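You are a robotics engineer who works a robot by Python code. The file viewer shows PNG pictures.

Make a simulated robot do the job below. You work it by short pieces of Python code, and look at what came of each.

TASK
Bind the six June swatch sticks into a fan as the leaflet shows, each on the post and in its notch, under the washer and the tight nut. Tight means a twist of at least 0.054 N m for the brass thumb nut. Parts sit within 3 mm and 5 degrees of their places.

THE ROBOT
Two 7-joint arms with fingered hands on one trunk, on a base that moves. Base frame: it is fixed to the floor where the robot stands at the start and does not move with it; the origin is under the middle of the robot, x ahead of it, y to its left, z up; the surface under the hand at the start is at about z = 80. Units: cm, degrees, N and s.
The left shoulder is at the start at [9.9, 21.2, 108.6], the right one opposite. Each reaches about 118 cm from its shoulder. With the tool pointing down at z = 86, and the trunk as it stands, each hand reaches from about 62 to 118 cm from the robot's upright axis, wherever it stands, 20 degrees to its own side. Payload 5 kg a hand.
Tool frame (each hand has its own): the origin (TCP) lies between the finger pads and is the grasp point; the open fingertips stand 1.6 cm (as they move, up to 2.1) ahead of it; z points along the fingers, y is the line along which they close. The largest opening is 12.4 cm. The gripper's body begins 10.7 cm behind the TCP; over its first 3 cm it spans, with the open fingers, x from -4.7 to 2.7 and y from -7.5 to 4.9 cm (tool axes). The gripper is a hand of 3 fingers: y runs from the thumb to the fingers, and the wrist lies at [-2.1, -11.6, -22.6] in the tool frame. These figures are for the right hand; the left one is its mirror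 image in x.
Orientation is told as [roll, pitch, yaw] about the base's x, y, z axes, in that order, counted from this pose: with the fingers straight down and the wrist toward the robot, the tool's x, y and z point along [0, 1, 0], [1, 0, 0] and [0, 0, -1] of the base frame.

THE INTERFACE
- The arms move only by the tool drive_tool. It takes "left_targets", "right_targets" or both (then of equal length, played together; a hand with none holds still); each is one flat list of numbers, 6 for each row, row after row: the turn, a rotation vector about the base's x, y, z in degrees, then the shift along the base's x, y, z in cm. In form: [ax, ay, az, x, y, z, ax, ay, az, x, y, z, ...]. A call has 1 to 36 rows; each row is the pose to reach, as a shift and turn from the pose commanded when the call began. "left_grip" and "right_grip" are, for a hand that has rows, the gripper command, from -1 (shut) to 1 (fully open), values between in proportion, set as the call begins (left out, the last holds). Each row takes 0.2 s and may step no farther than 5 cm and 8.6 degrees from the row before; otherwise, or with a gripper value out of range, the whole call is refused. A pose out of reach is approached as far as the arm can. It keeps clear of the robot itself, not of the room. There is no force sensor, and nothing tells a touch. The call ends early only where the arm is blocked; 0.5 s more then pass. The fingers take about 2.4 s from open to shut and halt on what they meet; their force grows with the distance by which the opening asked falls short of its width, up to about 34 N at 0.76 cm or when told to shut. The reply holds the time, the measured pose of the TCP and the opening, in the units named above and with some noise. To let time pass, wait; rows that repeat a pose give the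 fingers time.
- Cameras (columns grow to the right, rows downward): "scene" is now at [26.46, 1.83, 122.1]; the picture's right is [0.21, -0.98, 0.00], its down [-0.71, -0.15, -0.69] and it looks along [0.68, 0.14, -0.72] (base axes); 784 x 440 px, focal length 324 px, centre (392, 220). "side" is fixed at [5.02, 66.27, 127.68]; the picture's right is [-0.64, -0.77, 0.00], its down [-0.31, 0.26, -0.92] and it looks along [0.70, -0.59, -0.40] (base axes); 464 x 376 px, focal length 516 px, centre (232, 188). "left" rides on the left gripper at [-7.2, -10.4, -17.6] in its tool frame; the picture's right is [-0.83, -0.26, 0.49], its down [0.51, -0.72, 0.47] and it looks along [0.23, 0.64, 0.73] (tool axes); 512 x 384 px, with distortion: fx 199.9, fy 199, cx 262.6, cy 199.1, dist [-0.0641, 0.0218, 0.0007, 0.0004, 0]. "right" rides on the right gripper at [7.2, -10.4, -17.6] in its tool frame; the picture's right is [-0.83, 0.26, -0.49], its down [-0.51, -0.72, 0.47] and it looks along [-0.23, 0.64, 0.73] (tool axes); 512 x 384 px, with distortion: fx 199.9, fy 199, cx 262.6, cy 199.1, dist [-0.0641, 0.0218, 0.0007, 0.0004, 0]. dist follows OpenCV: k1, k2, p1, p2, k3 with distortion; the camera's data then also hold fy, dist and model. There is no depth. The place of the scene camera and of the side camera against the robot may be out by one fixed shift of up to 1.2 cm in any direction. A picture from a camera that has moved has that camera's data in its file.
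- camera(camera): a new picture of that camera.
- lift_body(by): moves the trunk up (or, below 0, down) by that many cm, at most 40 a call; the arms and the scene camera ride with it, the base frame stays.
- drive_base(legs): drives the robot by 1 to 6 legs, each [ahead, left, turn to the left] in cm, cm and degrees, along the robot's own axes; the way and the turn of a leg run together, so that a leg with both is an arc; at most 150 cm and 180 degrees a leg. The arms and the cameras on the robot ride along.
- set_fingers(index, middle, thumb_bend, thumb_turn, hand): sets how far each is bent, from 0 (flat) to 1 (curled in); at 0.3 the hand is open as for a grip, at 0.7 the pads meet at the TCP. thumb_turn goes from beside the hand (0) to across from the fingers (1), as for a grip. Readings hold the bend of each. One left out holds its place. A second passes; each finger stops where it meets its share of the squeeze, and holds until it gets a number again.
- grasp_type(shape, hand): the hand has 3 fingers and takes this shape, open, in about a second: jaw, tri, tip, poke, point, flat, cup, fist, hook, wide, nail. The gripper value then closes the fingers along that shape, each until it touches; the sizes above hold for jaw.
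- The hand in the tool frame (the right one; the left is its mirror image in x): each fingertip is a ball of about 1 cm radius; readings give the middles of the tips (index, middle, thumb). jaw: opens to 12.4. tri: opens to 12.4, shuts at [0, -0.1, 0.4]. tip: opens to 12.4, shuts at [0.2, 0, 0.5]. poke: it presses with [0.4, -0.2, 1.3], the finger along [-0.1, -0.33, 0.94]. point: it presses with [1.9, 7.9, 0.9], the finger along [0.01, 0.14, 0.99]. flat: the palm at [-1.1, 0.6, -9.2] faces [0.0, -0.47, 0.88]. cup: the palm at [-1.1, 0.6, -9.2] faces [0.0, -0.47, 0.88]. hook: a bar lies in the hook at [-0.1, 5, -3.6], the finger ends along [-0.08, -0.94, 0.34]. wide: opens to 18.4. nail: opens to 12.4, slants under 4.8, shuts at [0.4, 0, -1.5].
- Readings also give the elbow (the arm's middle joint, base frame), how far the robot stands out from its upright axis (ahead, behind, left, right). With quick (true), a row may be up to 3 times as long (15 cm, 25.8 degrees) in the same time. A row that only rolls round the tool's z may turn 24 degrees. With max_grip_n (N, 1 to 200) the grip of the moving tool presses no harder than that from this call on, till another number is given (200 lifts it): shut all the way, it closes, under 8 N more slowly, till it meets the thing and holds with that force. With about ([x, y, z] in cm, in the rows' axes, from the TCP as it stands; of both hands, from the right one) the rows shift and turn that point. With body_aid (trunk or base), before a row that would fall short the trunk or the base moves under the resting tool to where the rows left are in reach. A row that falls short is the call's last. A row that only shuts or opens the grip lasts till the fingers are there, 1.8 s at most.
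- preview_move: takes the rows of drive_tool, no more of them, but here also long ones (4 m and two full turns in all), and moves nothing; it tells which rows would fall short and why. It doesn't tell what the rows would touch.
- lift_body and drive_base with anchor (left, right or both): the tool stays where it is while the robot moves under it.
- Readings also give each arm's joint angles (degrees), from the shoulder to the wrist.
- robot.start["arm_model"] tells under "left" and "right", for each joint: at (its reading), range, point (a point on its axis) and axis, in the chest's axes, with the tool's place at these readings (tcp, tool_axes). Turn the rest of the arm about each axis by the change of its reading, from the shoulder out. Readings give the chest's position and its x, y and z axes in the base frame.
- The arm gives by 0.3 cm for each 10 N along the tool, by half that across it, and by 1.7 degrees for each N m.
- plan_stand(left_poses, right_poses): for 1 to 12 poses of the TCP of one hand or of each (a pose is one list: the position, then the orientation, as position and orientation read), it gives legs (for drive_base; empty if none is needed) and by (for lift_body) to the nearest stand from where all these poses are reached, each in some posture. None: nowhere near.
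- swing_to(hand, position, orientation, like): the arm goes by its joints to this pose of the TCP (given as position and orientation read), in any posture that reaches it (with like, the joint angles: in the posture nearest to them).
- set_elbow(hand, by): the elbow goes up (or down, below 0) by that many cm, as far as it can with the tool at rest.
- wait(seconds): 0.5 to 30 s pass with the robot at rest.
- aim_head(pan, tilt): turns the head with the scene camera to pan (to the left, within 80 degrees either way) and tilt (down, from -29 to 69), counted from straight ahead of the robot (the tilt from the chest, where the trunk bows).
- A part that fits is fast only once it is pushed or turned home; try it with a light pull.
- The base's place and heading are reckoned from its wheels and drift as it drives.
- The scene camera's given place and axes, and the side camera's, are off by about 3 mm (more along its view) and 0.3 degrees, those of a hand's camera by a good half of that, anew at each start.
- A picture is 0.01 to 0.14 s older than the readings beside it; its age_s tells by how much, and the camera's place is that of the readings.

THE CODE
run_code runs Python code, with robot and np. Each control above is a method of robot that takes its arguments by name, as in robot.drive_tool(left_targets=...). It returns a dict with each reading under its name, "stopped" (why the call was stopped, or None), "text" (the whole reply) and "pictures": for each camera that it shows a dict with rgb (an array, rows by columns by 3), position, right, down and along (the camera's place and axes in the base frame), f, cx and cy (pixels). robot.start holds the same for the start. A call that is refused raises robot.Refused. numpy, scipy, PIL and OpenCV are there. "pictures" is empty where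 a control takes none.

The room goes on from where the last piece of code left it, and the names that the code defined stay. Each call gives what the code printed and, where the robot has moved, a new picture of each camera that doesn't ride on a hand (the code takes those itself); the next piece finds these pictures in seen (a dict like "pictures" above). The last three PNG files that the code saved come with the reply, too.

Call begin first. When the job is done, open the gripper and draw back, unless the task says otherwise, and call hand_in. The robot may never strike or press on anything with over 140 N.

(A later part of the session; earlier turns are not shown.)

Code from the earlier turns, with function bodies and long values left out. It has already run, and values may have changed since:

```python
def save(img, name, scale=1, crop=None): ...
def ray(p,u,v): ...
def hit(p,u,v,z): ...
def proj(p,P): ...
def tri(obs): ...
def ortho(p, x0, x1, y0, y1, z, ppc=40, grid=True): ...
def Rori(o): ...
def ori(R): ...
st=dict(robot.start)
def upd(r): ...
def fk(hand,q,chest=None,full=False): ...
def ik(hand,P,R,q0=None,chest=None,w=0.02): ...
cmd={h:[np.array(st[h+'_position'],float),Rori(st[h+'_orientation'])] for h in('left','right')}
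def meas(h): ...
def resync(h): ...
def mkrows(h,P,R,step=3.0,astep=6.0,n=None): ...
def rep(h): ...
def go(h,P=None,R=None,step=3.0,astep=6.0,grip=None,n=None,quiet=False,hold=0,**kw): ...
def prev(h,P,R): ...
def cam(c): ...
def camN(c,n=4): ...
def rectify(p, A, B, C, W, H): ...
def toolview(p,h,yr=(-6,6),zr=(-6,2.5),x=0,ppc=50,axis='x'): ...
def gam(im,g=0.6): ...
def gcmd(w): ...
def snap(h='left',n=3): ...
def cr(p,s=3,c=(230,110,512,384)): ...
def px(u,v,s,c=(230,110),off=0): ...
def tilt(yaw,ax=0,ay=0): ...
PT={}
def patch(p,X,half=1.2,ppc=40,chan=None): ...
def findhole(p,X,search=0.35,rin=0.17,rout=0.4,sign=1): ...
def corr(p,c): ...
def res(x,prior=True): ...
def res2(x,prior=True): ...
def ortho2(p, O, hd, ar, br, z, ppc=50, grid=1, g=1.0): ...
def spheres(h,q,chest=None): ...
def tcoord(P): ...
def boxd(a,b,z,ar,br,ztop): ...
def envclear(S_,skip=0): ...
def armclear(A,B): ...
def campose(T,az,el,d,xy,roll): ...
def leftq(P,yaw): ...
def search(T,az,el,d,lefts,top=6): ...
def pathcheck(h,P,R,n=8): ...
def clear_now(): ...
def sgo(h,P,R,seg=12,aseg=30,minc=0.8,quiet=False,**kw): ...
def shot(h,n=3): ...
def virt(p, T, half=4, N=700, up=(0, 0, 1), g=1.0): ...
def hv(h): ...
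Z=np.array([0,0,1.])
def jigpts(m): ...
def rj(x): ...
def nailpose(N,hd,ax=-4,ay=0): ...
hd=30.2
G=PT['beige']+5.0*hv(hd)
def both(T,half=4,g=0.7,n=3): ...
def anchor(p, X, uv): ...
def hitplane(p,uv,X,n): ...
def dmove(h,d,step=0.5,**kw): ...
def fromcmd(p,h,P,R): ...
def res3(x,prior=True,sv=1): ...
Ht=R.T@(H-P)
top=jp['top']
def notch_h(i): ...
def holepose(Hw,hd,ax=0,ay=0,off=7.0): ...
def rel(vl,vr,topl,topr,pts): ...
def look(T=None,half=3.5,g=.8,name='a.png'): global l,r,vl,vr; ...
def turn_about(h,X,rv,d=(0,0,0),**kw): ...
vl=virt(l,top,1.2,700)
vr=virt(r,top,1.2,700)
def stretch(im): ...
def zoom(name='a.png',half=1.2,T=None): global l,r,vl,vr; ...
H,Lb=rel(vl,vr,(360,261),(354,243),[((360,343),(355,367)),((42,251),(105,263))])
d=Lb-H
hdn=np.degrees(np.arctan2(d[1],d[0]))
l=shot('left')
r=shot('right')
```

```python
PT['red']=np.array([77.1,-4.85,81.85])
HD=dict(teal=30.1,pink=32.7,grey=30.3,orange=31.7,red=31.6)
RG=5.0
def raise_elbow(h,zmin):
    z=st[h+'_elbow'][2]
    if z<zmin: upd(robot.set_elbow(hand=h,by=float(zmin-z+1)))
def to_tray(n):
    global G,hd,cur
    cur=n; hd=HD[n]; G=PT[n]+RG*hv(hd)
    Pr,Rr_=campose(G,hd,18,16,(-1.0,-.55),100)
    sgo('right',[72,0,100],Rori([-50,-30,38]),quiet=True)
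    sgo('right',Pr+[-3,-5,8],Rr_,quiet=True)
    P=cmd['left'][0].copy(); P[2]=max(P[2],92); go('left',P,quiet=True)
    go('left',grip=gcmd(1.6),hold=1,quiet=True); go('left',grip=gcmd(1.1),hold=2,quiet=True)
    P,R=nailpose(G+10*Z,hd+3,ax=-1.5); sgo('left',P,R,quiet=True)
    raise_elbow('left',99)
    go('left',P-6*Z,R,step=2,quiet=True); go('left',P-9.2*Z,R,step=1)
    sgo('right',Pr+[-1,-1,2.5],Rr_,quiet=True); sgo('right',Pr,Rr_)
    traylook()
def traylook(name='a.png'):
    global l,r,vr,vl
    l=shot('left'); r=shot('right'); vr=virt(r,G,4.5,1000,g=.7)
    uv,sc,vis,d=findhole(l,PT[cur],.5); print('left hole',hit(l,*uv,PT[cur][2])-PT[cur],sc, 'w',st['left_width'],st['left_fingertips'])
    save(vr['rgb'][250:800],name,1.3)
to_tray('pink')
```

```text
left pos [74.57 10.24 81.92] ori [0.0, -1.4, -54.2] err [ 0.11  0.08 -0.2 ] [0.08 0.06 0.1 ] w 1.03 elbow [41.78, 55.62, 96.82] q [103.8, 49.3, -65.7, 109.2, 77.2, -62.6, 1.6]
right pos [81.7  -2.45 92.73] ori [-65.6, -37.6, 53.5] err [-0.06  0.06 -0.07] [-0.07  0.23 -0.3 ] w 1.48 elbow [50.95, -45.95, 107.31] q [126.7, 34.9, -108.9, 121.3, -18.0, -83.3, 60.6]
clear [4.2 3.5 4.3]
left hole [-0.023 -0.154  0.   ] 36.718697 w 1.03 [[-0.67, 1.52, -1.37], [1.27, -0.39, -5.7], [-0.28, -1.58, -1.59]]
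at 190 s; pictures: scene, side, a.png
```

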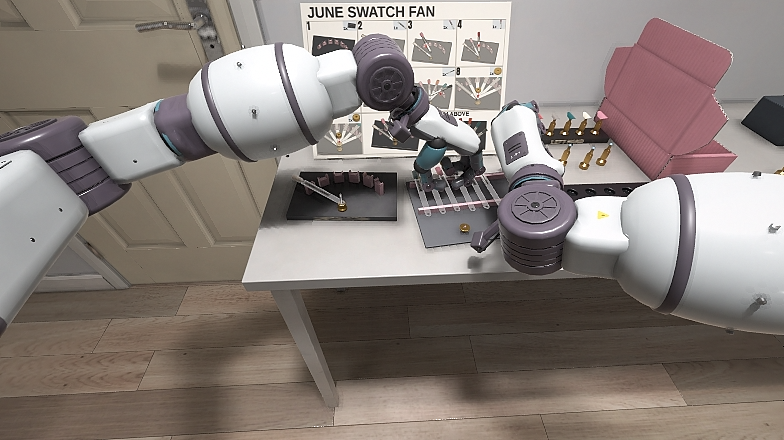

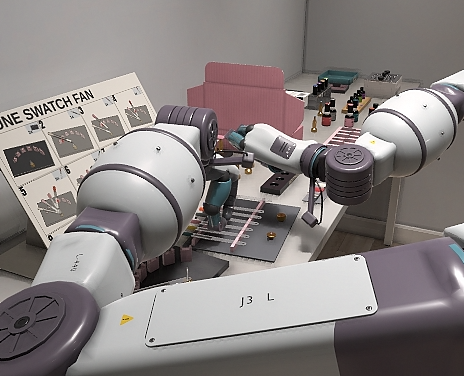

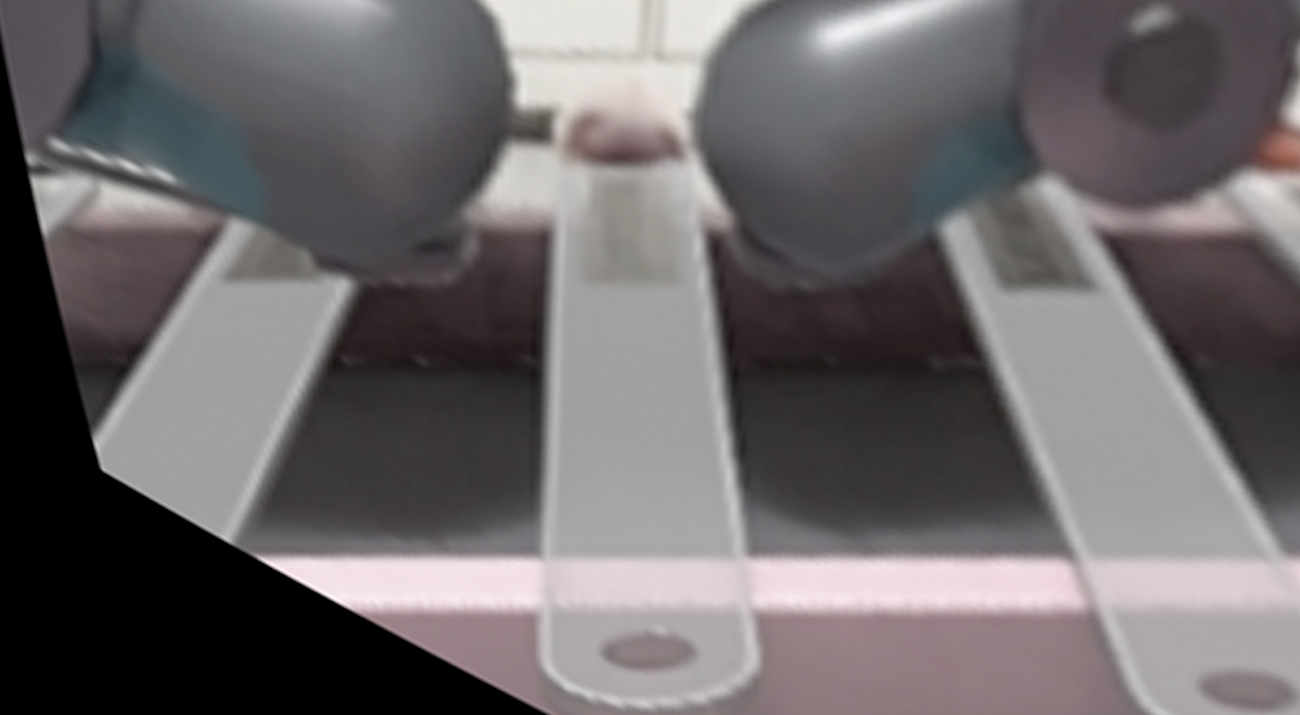

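```python
def pick(dlat,dz):
    dmove('left',dlat*hv(hd+90)); dmove('left',dz*Z,step=.25); rep('left')
    a=virt(shot('right'),G,4.5,1000,g=.7)
    go('left',grip=-1,hold=4,max_grip_n=5,quiet=True); print(st['left_width'],st['left_fingertips'])
    b=virt(shot('right'),G,4.5,1000,g=.7)
    dmove('left',0.6*Z,step=.3); dmove('left',1.0*Z,step=.5); print(st['left_width'])
    global l,r
    l=shot('left'); r=shot('right'); c=virt(r,G,4.5,1000,g=.7)
    save(np.vstack([a['rgb'][330:830],b['rgb'][330:830],c['rgb'][200:700]]),'a.png')
    save(l,'b.png',5,(230,150,400,320))
pick(-0.18,-0.74)
```

```text
left pos [74.63 10.15 81.42] ori [0.0, -1.4, -54.2] err [0.07 0.15 0.04] [0.08 0.06 0.1 ] w 1.04 elbow [41.7, 55.28, 96.22] q [103.1, 49.1, -65.9, 108.9, 76.7, -62.1, 1.4]
0.29 [[-0.56, 1.11, -1.43], [1.31, -0.41, -6.74], [-0.16, -1.41, -1.57]]
0.29
at 195 s; pictures: scene, side, a.png, b.png
```

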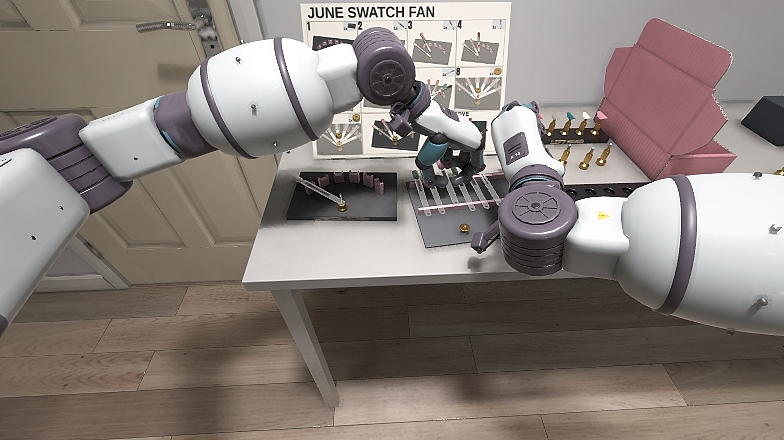

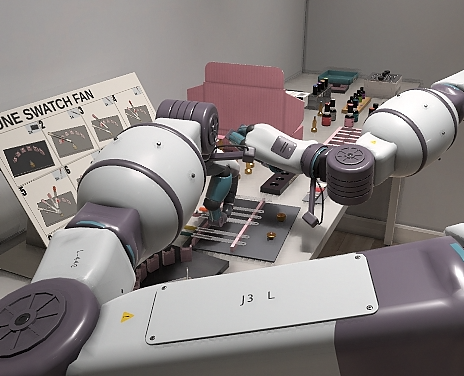

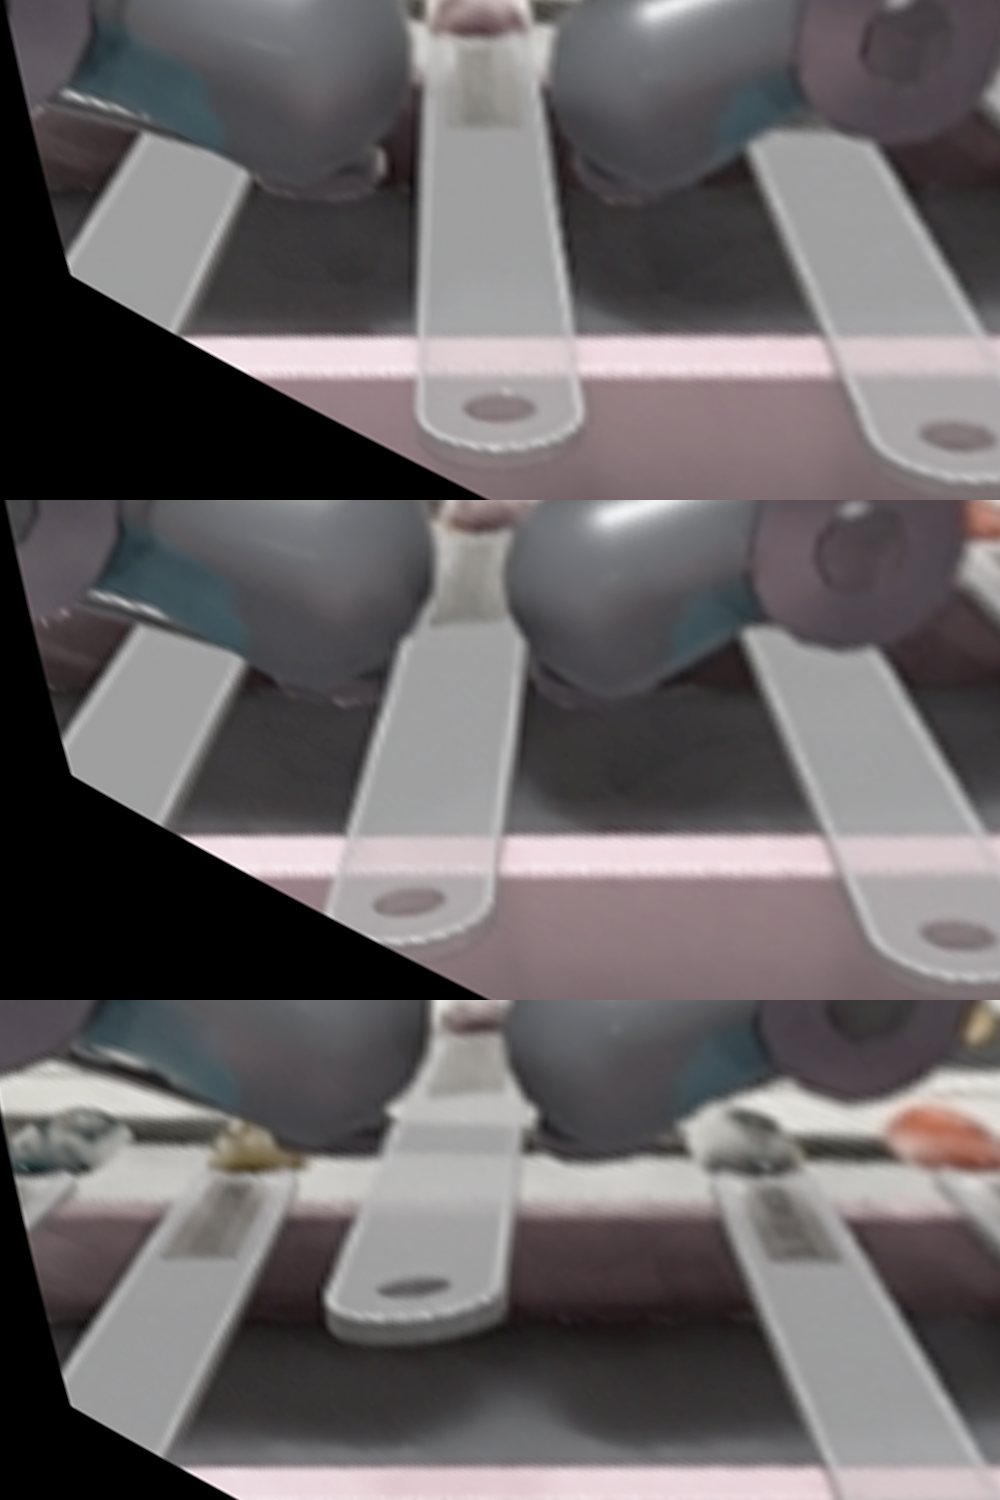

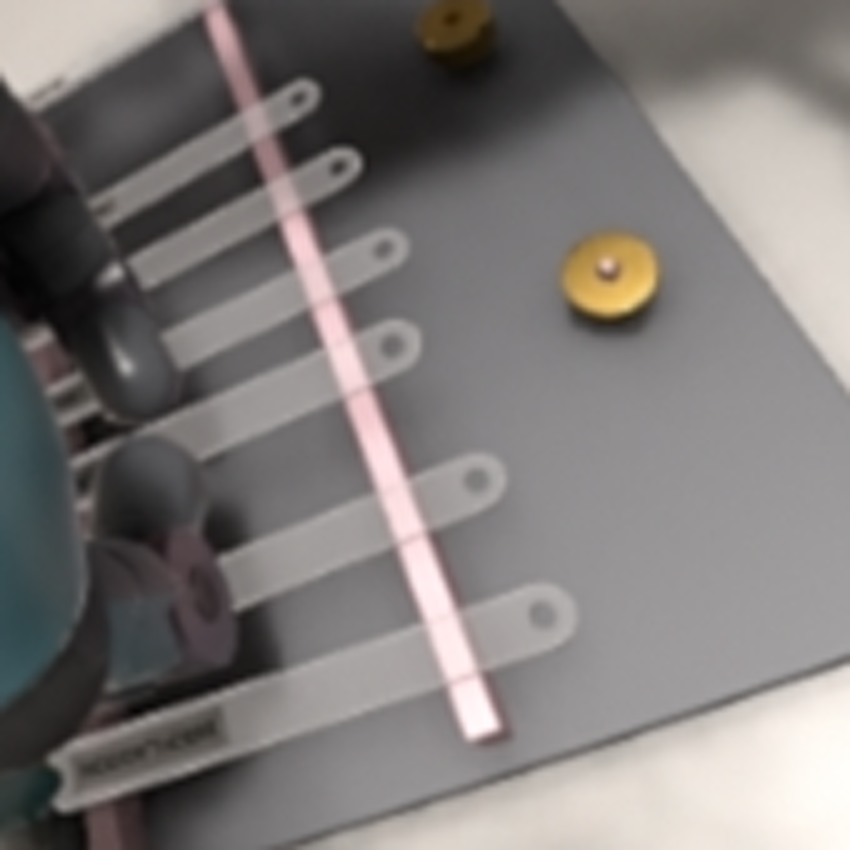

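```python
def hole_tool(zt=-0.75):
    # hole in the left tool frame from the left camera, assuming its height in the tool frame
    P,R=meas('left'); X=P+R@np.array([-5.4,-0.7,zt])
    uv,sc,vis,d=findhole(l,X,.6); Hh=hit(l,*uv,X[2]); return R.T@(Hh-P),uv,sc
def to_post(i,az,off=8.0,hover=1.6,ax=1.0,ay=2.0):
    global Ht,ni
    ni=i; Ht,uv,sc=hole_tool(); print('hole tool',Ht,uv,sc)
    dmove('left',3*Z,step=1.0)
    sgo('right',cmd['right'][0]+[-4,-5,8],cmd['right'][1],quiet=True)
    dmove('left',4*Z,step=1.5)
    P,R=holepose(top+6*Z,notch_h(i),ax=ax,ay=ay,off=off)
    sgo('left',P,R,step=2,astep=4,quiet=True)
    raise_elbow('left',99)
    go('left',P-(6-hover)*Z,R,step=1)
    O_=campose(top,az,30,17.5,(-.95,-.5),120)
    sgo('right',O_[0]+[0,-6,8],O_[1],quiet=True); sgo('right',*O_)
    look(half=3.5)
to_post(1,40)
```

```text
hole tool [-5.432 -0.897 -0.755] [307.932 218.687] 37.38433
left pos [66.07 31.52 85.94] ori [2.2, 1.3, -28.0] err [ 0.06  0.19 -0.07] [ 0.32  0.17 -0.12] w 0.19 elbow [24.03, 66.77, 103.84] q [102.2, 76.3, -62.2, 123.7, 74.1, -63.3, 19.6]
right pos [72.42 13.01 91.39] ori [-41.5, -29.1, 41.4] err [ 0.19 -0.13 -0.04] [-0.06 -0.03 -0.09] w 1.48 elbow [56.52, -32.67, 108.7] q [127.7, 18.2, -99.3, 122.4, 10.3, -93.9, 62.8]
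clear [6.8 7.4 9. ]
at 207 s; pictures: scene, side, a.png
```

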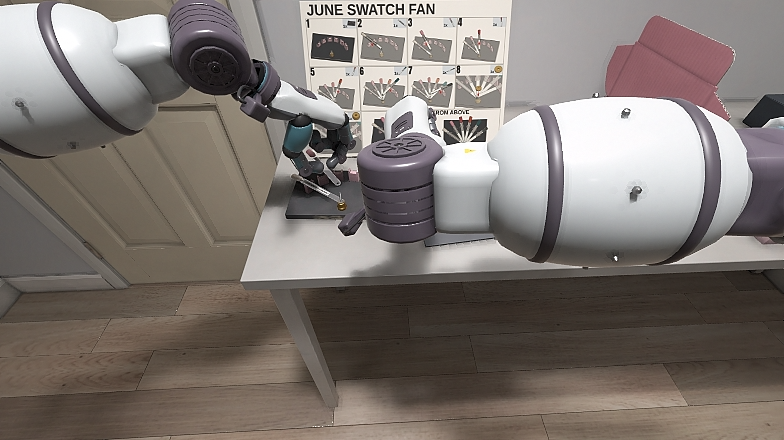

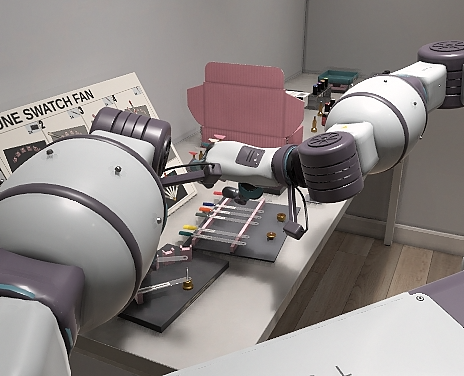

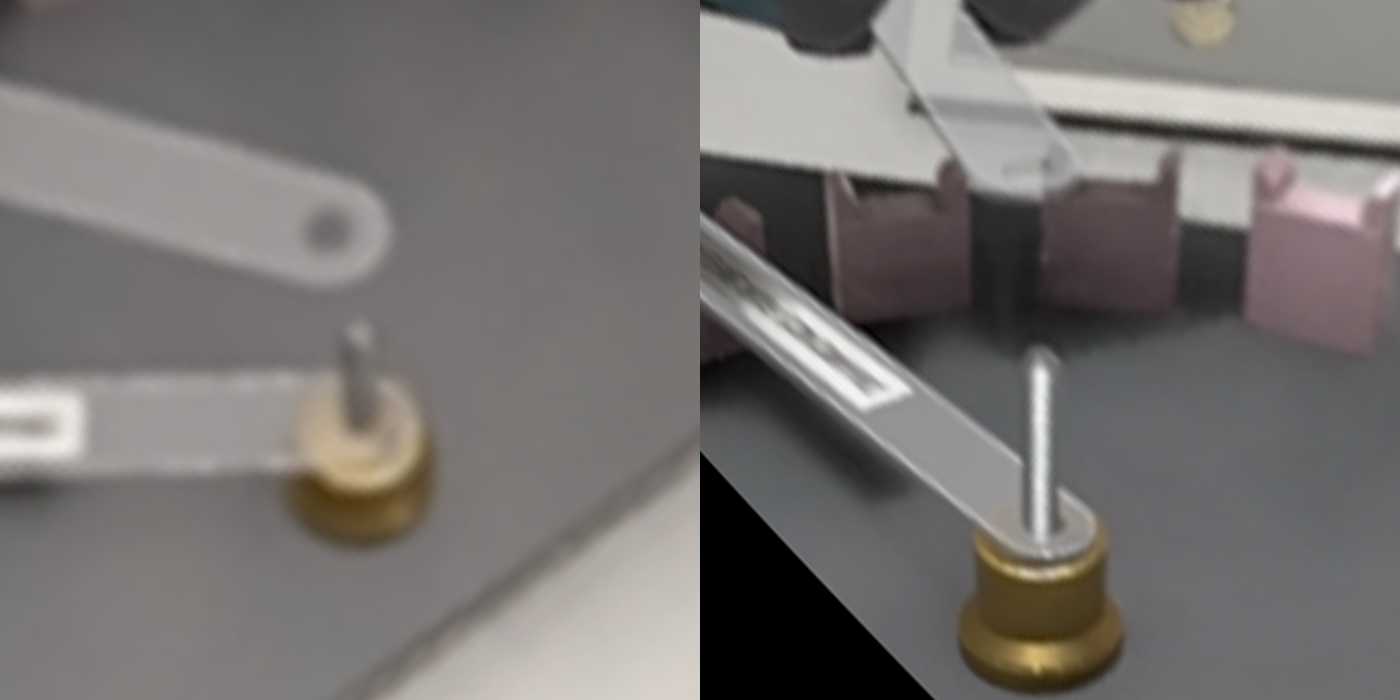

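```python
def direction(al,ar,hl,cl,hr,cr_):
    nl=np.cross(ray(al,*hl)[1],ray(al,*cl)[1]); nr=np.cross(ray(ar,*hr)[1],ray(ar,*cr_)[1])
    d=np.cross(nl,nr); d/=np.linalg.norm(d)
    if d@hv(notch_h(ni))<0: d=-d
    h_,p_=np.degrees(np.arctan2(d[1],d[0])),np.degrees(np.arcsin(d[2])); print('heading',h_,'want',notch_h(ni),'pitch',p_); return h_,p_
def align(topl,topr,hl,hr,cl=None,cr_=None,h=0.5,roll=0,pitch=0.5,half=2):
    H,=rel(vl,vr,topl,topr,[(hl,hr)])
    rv=roll*hv(notch_h(ni))
    if cl is not None:
        h_,p_=direction(vl,vr,hl,cl,hr,cr_); rv=rv+(notch_h(ni)-h_)*Z+(pitch-p_)*hv(h_-90)
    turn_about('left',H,rv,top+h*Z-H,astep=1.5,step=.4); rep('left')
    look(half=half)
align((358,334),(342,353),(328,231),(327,163),(0,139),(229,30),h=0.7,roll=6,half=3)
```

```text
rel [0.12  0.264 1.954] [array([-0.53,  1.6 ]), array([ 1.37, -0.84])]
heading 57.00636958290832 want 54.10134228362831 pitch 0.7554796000227342
left pos [66.11 31.1  84.74] ori [2.6, 7.1, -30.5] err [0.1  0.15 0.04] [0.21 0.02 0.24] w 0.28 elbow [26.47, 65.82, 103.42] q [106.0, 73.1, -65.5, 121.3, 76.8, -69.0, 16.6]
at 208 s; pictures: scene, side, a.png
```

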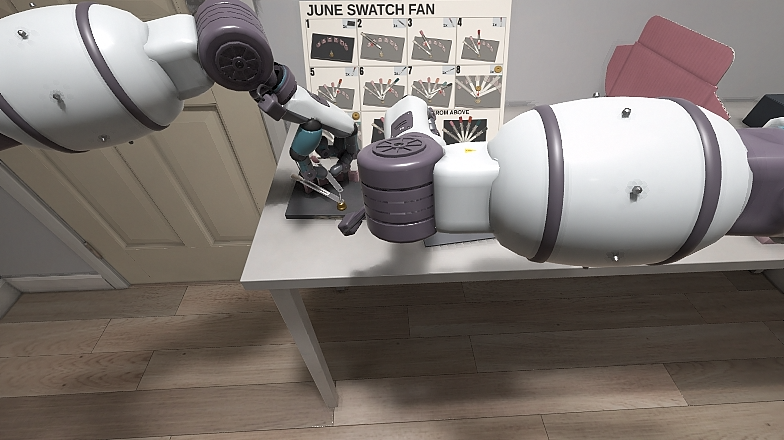

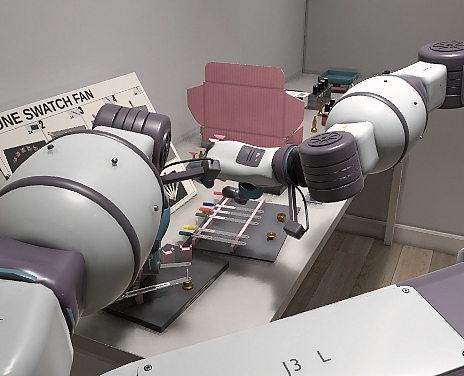

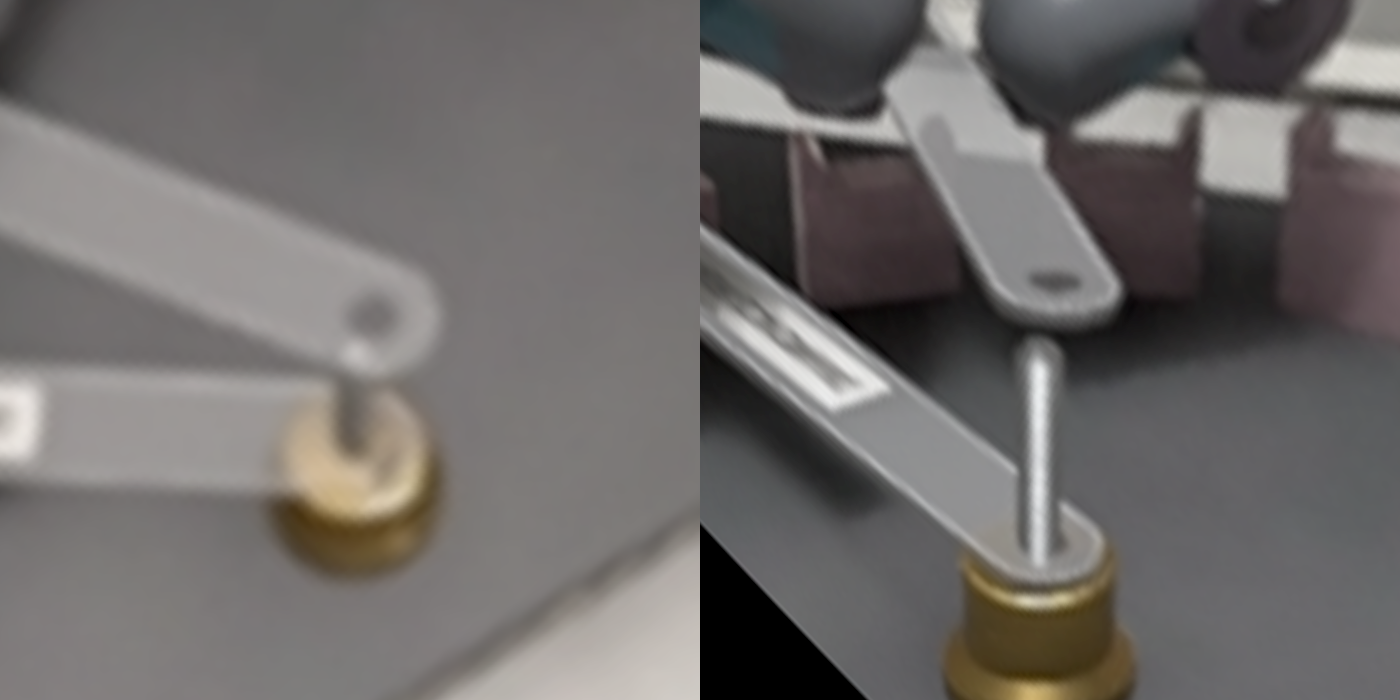

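```python
align((355,354),(340,347),(372,314),(354,280),(0,170),(265,130),h=0.38,half=1.2)
save(np.hstack([stretch(vl['rgb']),stretch(vr['rgb'])]),'a.png')
```

```text
rel [ 0.027 -0.144  0.691] [array([-0.48,  1.03]), array([ 1.02, -0.48])]
heading 59.7538751520792 want 54.10134228362831 pitch 9.38715033435623
left pos [66.24 30.6  83.55] ori [-6.2, 6.3, -37.0] err [-0.02  0.03 -0.05] [ 0.18 -0.24  0.43] w 0.28 elbow [26.13, 66.18, 102.51] q [103.5, 73.1, -64.5, 115.9, 88.8, -64.9, 5.9]
at 210 s; pictures: scene, side, a.png
```

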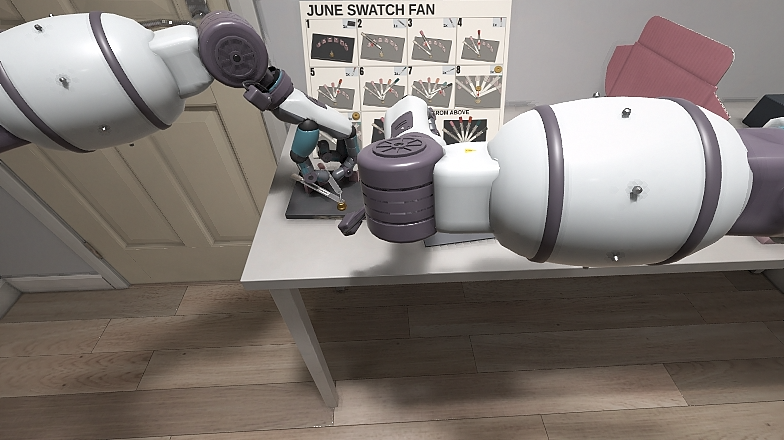

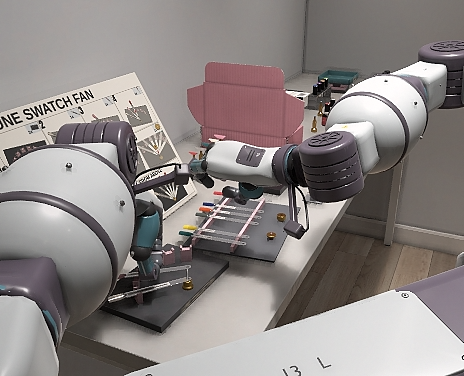

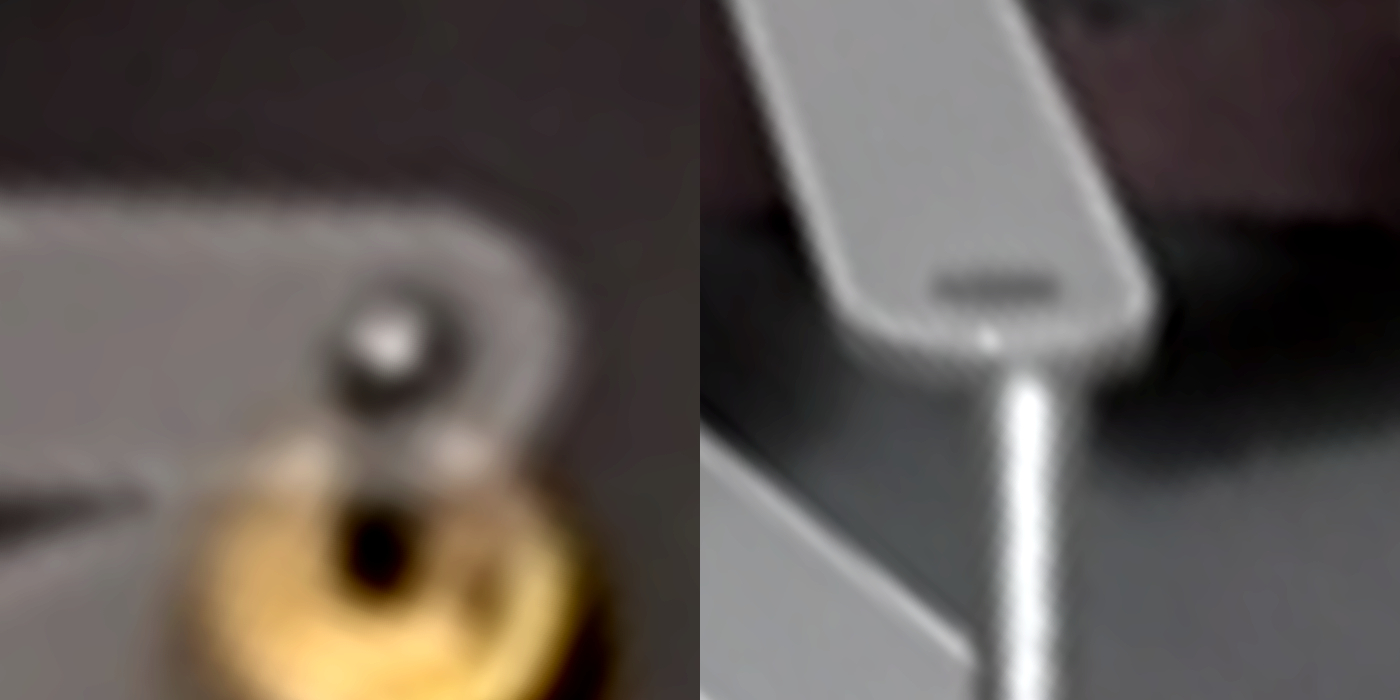

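```python
Hn=top+0.35*Z
rv=-((notch_h(ni)-59.754)*Z+(0.5-9.387)*hv(59.754-90))
dmove('left',0.4*Z); turn_about('left',Hn+0.4*Z,rv,astep=1.5); rep('left')
def heading_level(v,h_,c_,z,pitch=0):
    a=hit(v,*h_,z); b=hit(v,*c_,z); b=hit(v,*c_,z+np.tan(np.radians(pitch))*np.linalg.norm(b-a)); d=b-a; return np.degrees(np.arctan2(d[1],d[0]))
look(half=3); save(virt(r,top+5*hv(notch_h(ni)),7,900,g=.7),'b.png')
```

```text
left pos [65.98 31.21 84.84] ori [2.5, 7.0, -30.7] err [-0.    0.12  0.05] [ 0.07 -0.01  0.05] w 0.32 elbow [26.49, 65.77, 103.4] q [105.2, 73.2, -64.6, 121.4, 76.8, -69.1, 16.3]
at 213 s; pictures: scene, side, a.png, b.png
```

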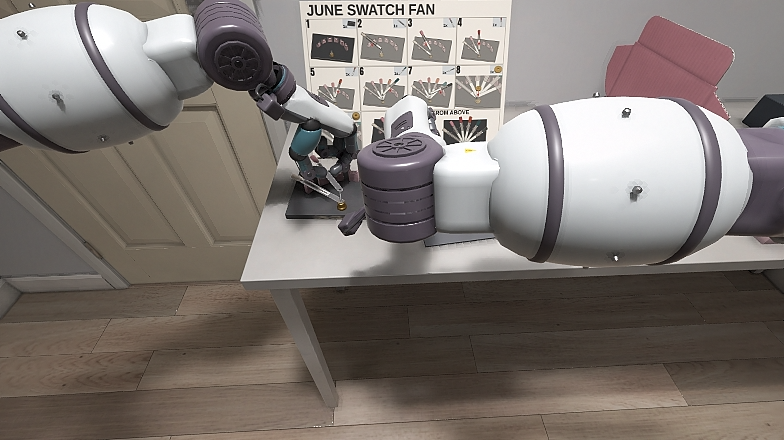

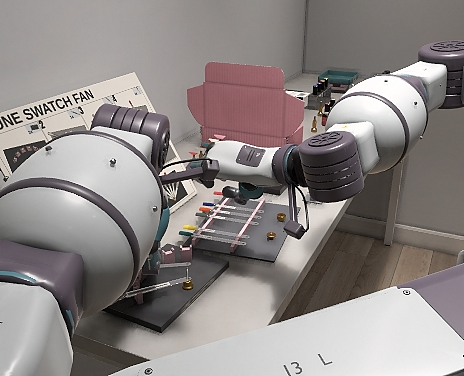

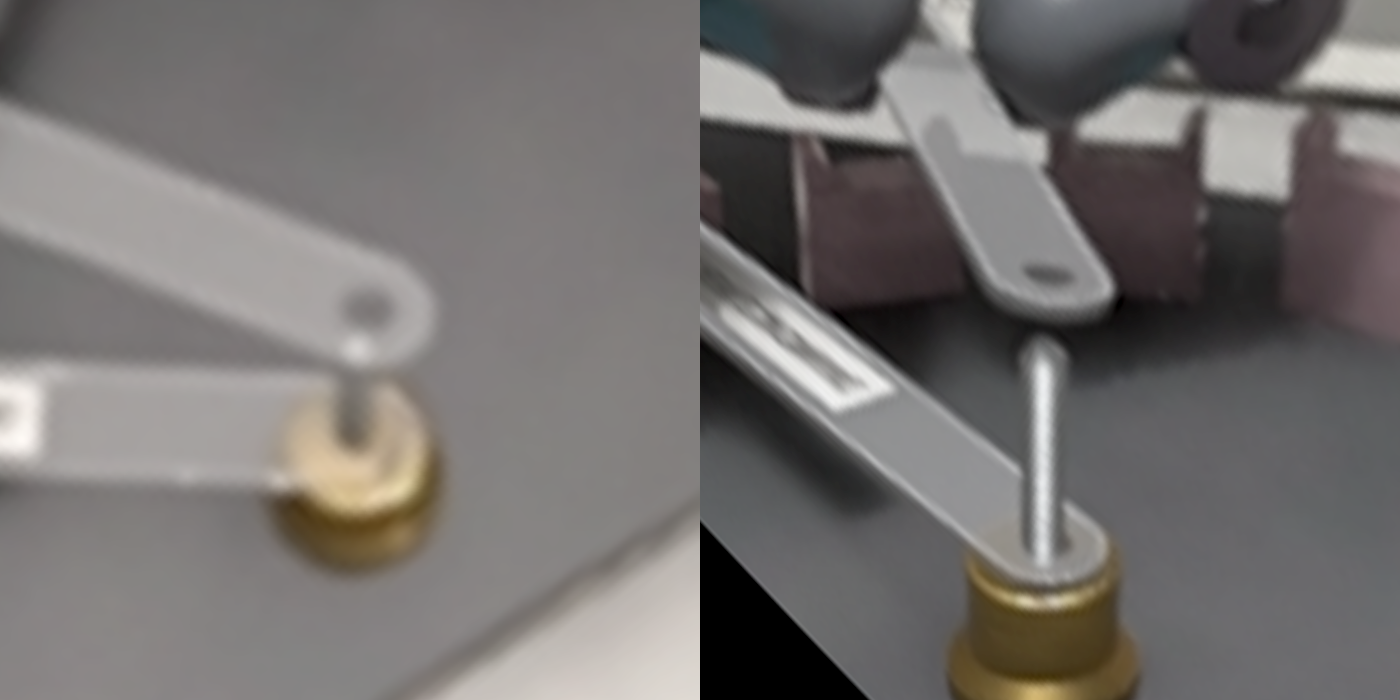

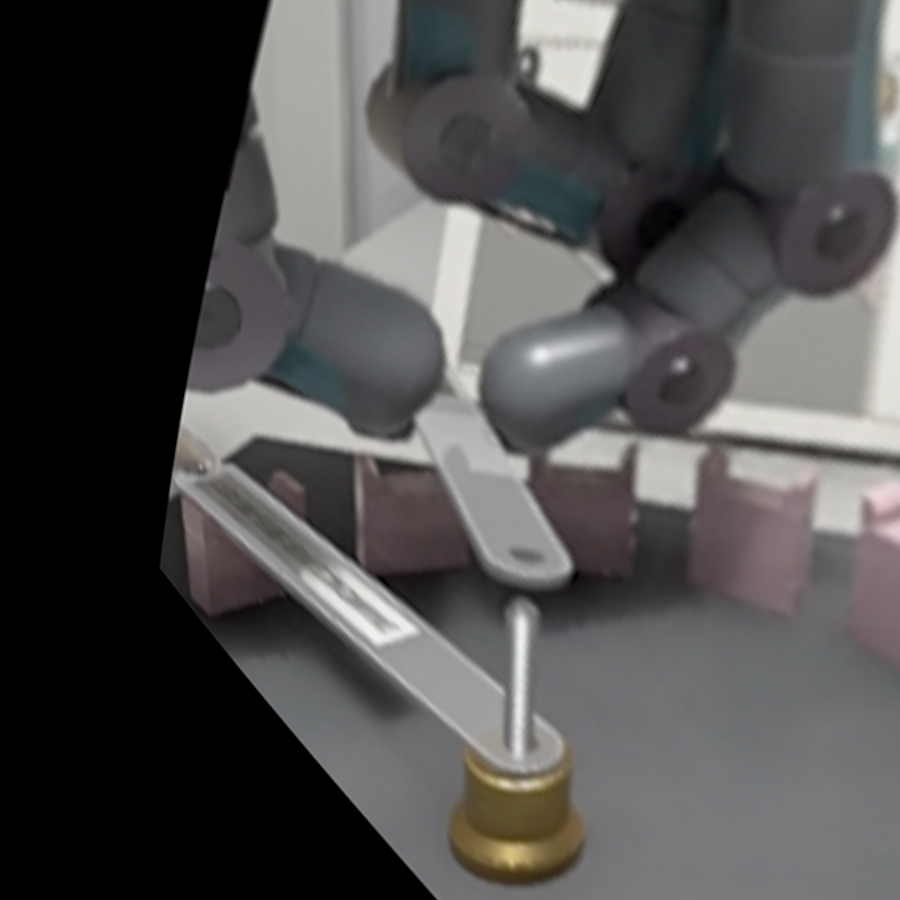

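```python
def align(topl,topr,hl,hr,cl=None,cr_=None,h=0.5,roll=0,pitch=None,half=1.2,st_=True):
    H,=rel(vl,vr,topl,topr,[(hl,hr)])
    rv=roll*hv(notch_h(ni))
    if cl is not None:
        al,_=anchor(vl,top,topl); ar,_=anchor(vr,top,topr)
        Nw=cmd['left'][0]+cmd['left'][1]@np.array([-0.4,0,-0.86]); p_=np.degrees(np.arctan2(Nw[2]-H[2],5.0))
        h1,h2=heading_level(al,hl,cl,H[2],p_),heading_level(ar,hr,cr_,H[2],p_); print('pitch',p_,'headings',h1,h2,'want',notch_h(ni))
        rv=rv+np.clip(notch_h(ni)-(h1+h2)/2,-6,6)*Z
        if pitch is not None: rv=rv+np.clip(pitch-p_,-4,4)*hv(notch_h(ni)-90)
    turn_about('left',H,rv,top+h*Z-H,astep=1.5,step=.4); rep('left')
    if st_: zoom(half=half)
    else: look(half=half)
align((356,349),(344,347),(367,308),(347,274),(0,164),(265,130),h=0.4,pitch=0.5)
```

```text
rel [-0.007 -0.076  0.75 ] [array([-1.55,  3.5 ]), array([ 3.4 , -1.65])]
pitch -1.259246951526798 headings 54.48417564561628 53.894863601185406 want 54.10134228362831
left pos [66.05 31.2  84.5 ] ori [4.2, 6.7, -30.6] err [ 0.04  0.01 -0.11] [-0.06 -0.1   0.03] w 0.32 elbow [26.49, 65.77, 103.4] q [105.0, 73.2, -64.8, 122.2, 74.7, -69.1, 16.8]
at 214 s; pictures: scene, side, a.png
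```

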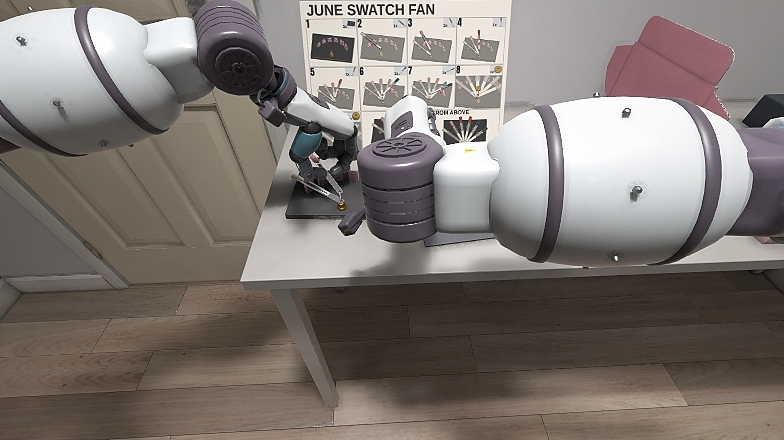

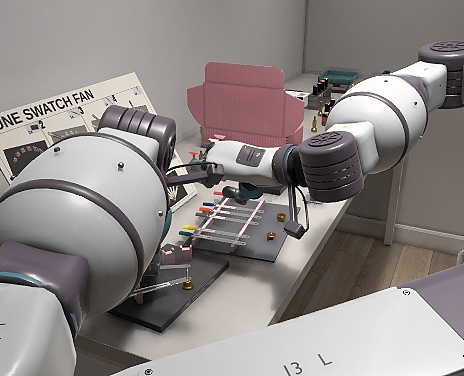

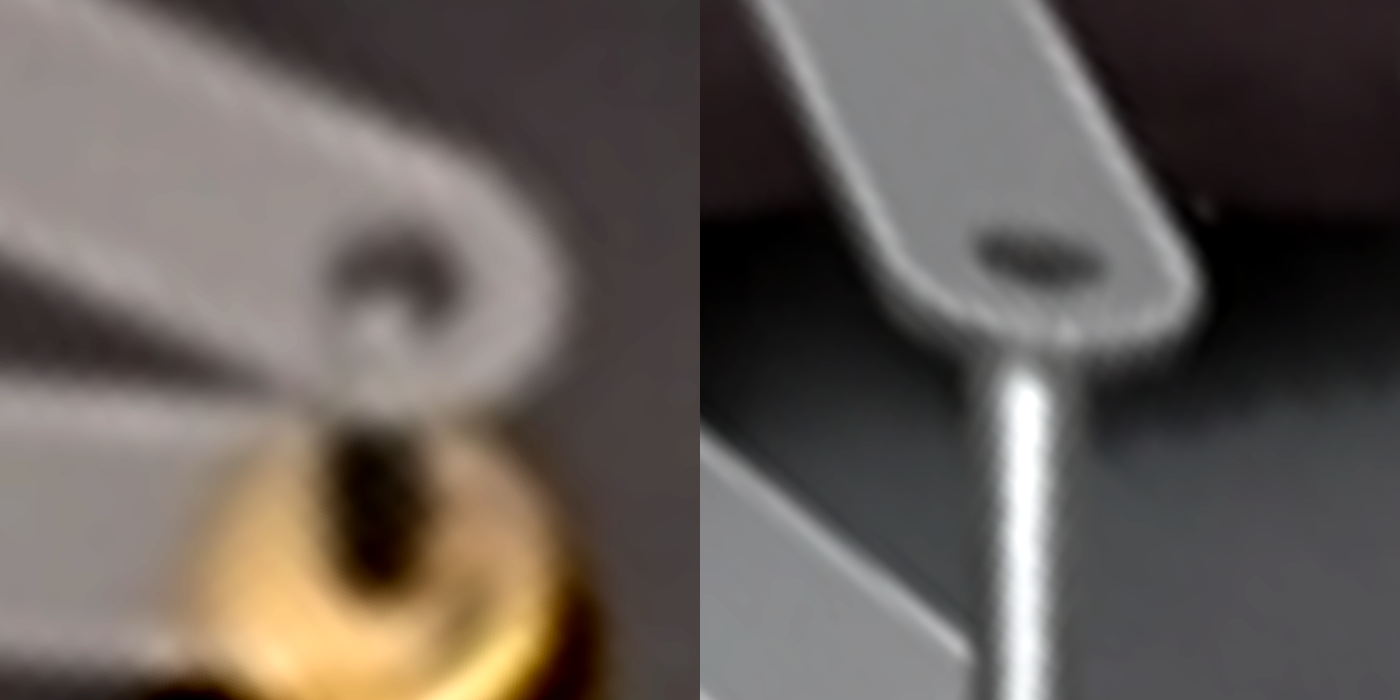

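```python
def push_on(topl,topr,hl,hr,to=-0.25):
    H,=rel(vl,vr,topl,topr,[(hl,hr)])
    e=top-H; dmove('left',[e[0],e[1],0]); dmove('left',[0,0,e[2]+to],step=.15); rep('left'); zoom()
push_on((379,325),(326,345),(396,288),(338,258))
```

```text
rel [-0.027 -0.059  0.364] [array([ 1.97, -4.09]), array([-4.04,  2.02])]
left pos [66.   31.36 83.77] ori [4.2, 6.8, -30.6] err [-0.04  0.11 -0.23] [-0.01 -0.02  0.03] w 0.32 elbow [26.24, 65.97, 102.94] q [104.4, 73.3, -64.9, 122.1, 74.3, -68.6, 16.7]
at 215 s; pictures: scene, side, a.png
```

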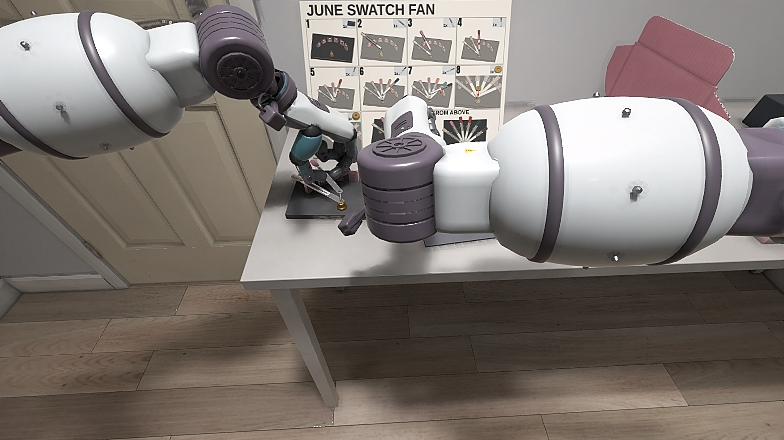

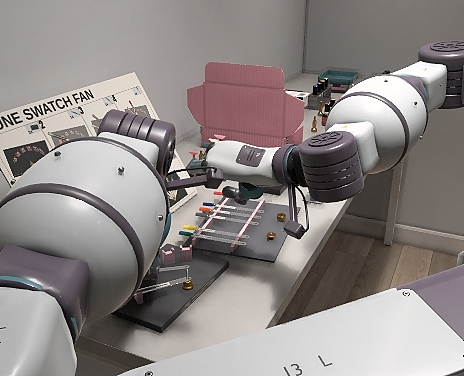

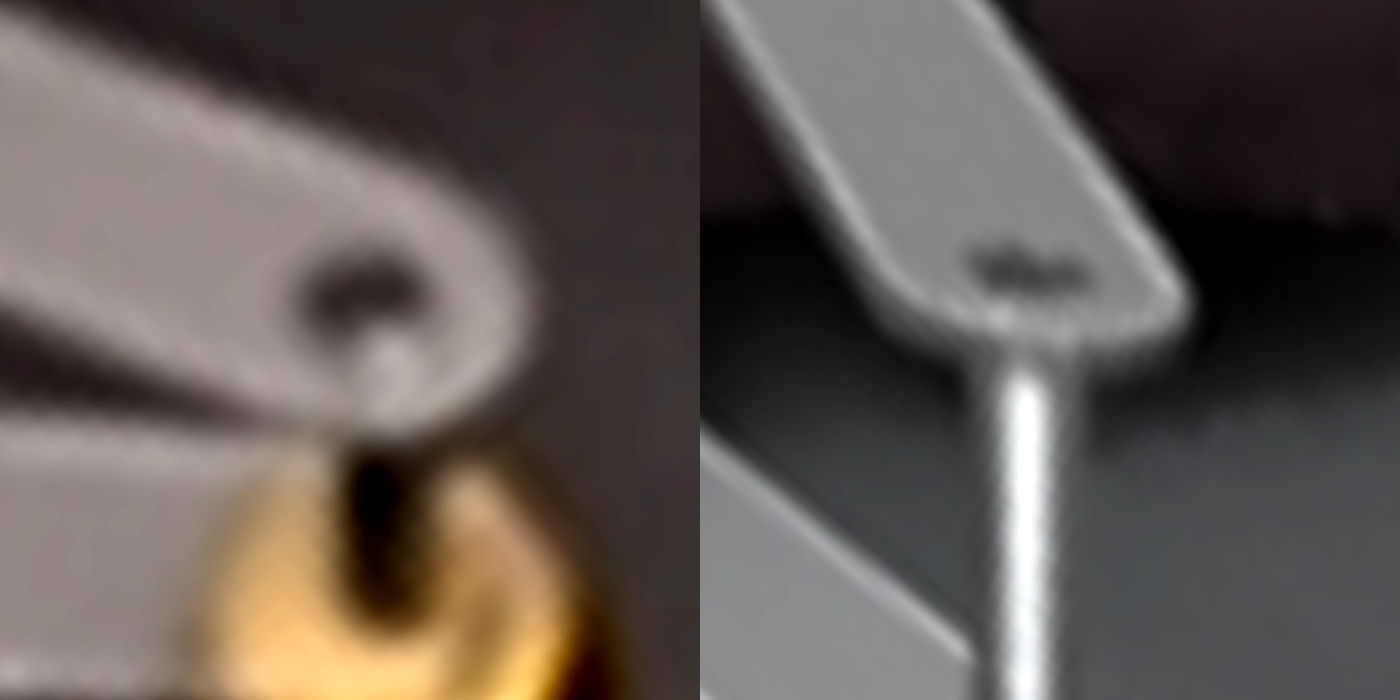

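```python
def slide(topl,topr,hl,hr,gain=0.8):
    H,=rel(vl,vr,topl,topr,[(hl,hr)])
    e=(top-H)*gain; dmove('left',[e[0],e[1],0],hold=1); rep('left'); zoom()
slide((386,361),(326,345),(365,308),(327,270))
```

```text
rel [0.09  0.061 0.238] [array([-0.86,  1.91]), array([ 1.84, -0.96])]
left pos [66.01 31.35 83.79] ori [4.2, 6.7, -30.6] err [ 0.05  0.15 -0.21] [-0.06 -0.1   0.03] w 0.32 elbow [26.22, 66.15, 103.06] q [104.4, 73.3, -64.9, 122.1, 74.3, -68.6, 16.7]
at 216 s; pictures: scene, side, a.png
```

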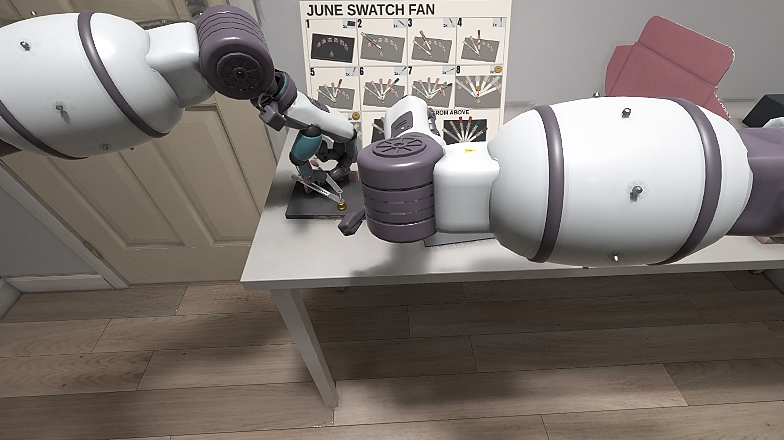

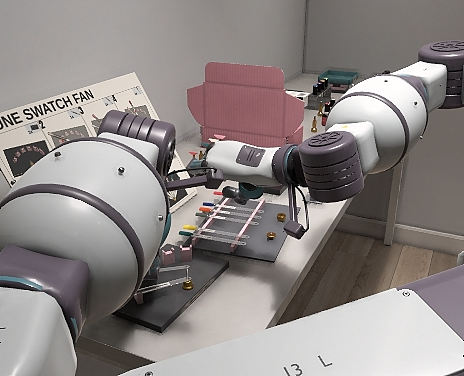

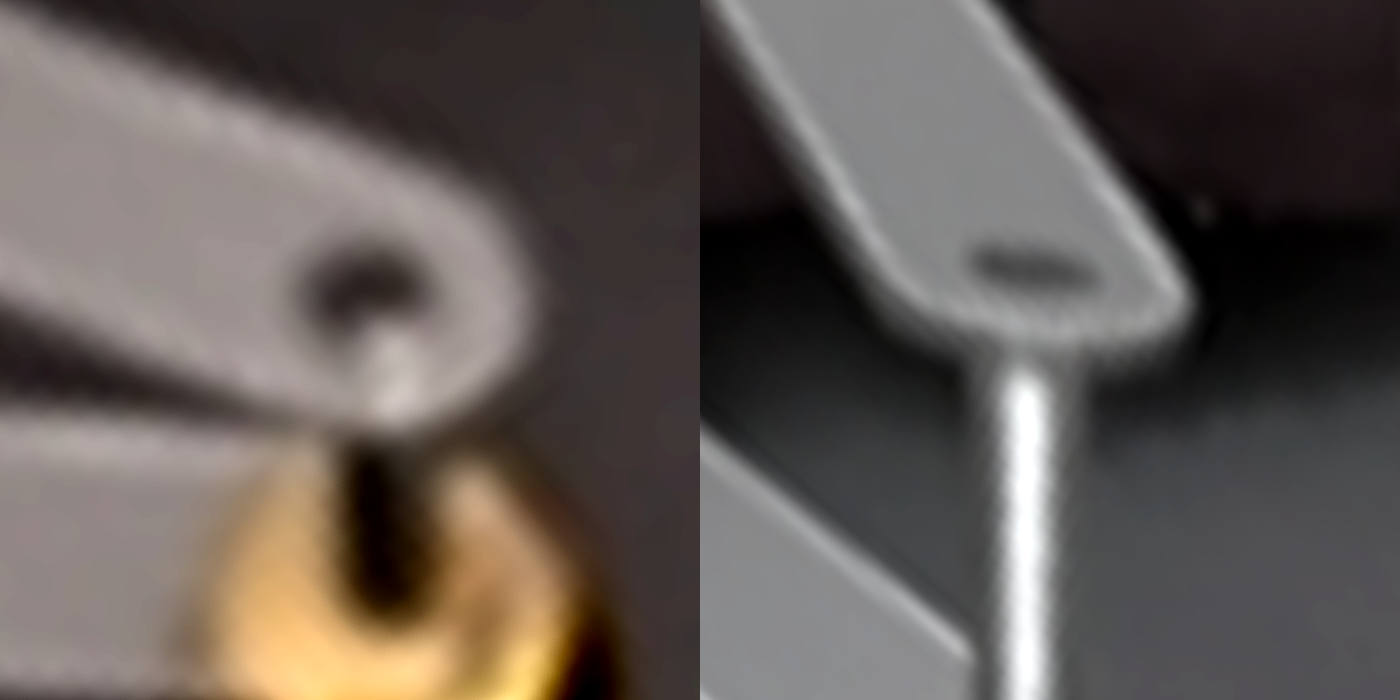

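```python
slide((386,361),(326,345),(365,305),(329,269),0.6)
```

```text
rel [0.1   0.06  0.238] [array([-0.95,  2.13]), array([ 2.05, -1.07])]
left pos [66.   31.2  83.92] ori [4.2, 6.7, -30.6] err [ 0.1   0.04 -0.08] [-0.06 -0.1   0.03] w 0.32 elbow [26.19, 66.16, 103.09] q [104.4, 73.4, -64.9, 122.3, 74.2, -68.6, 16.8]
at 216 s; pictures: scene, side, a.png
```

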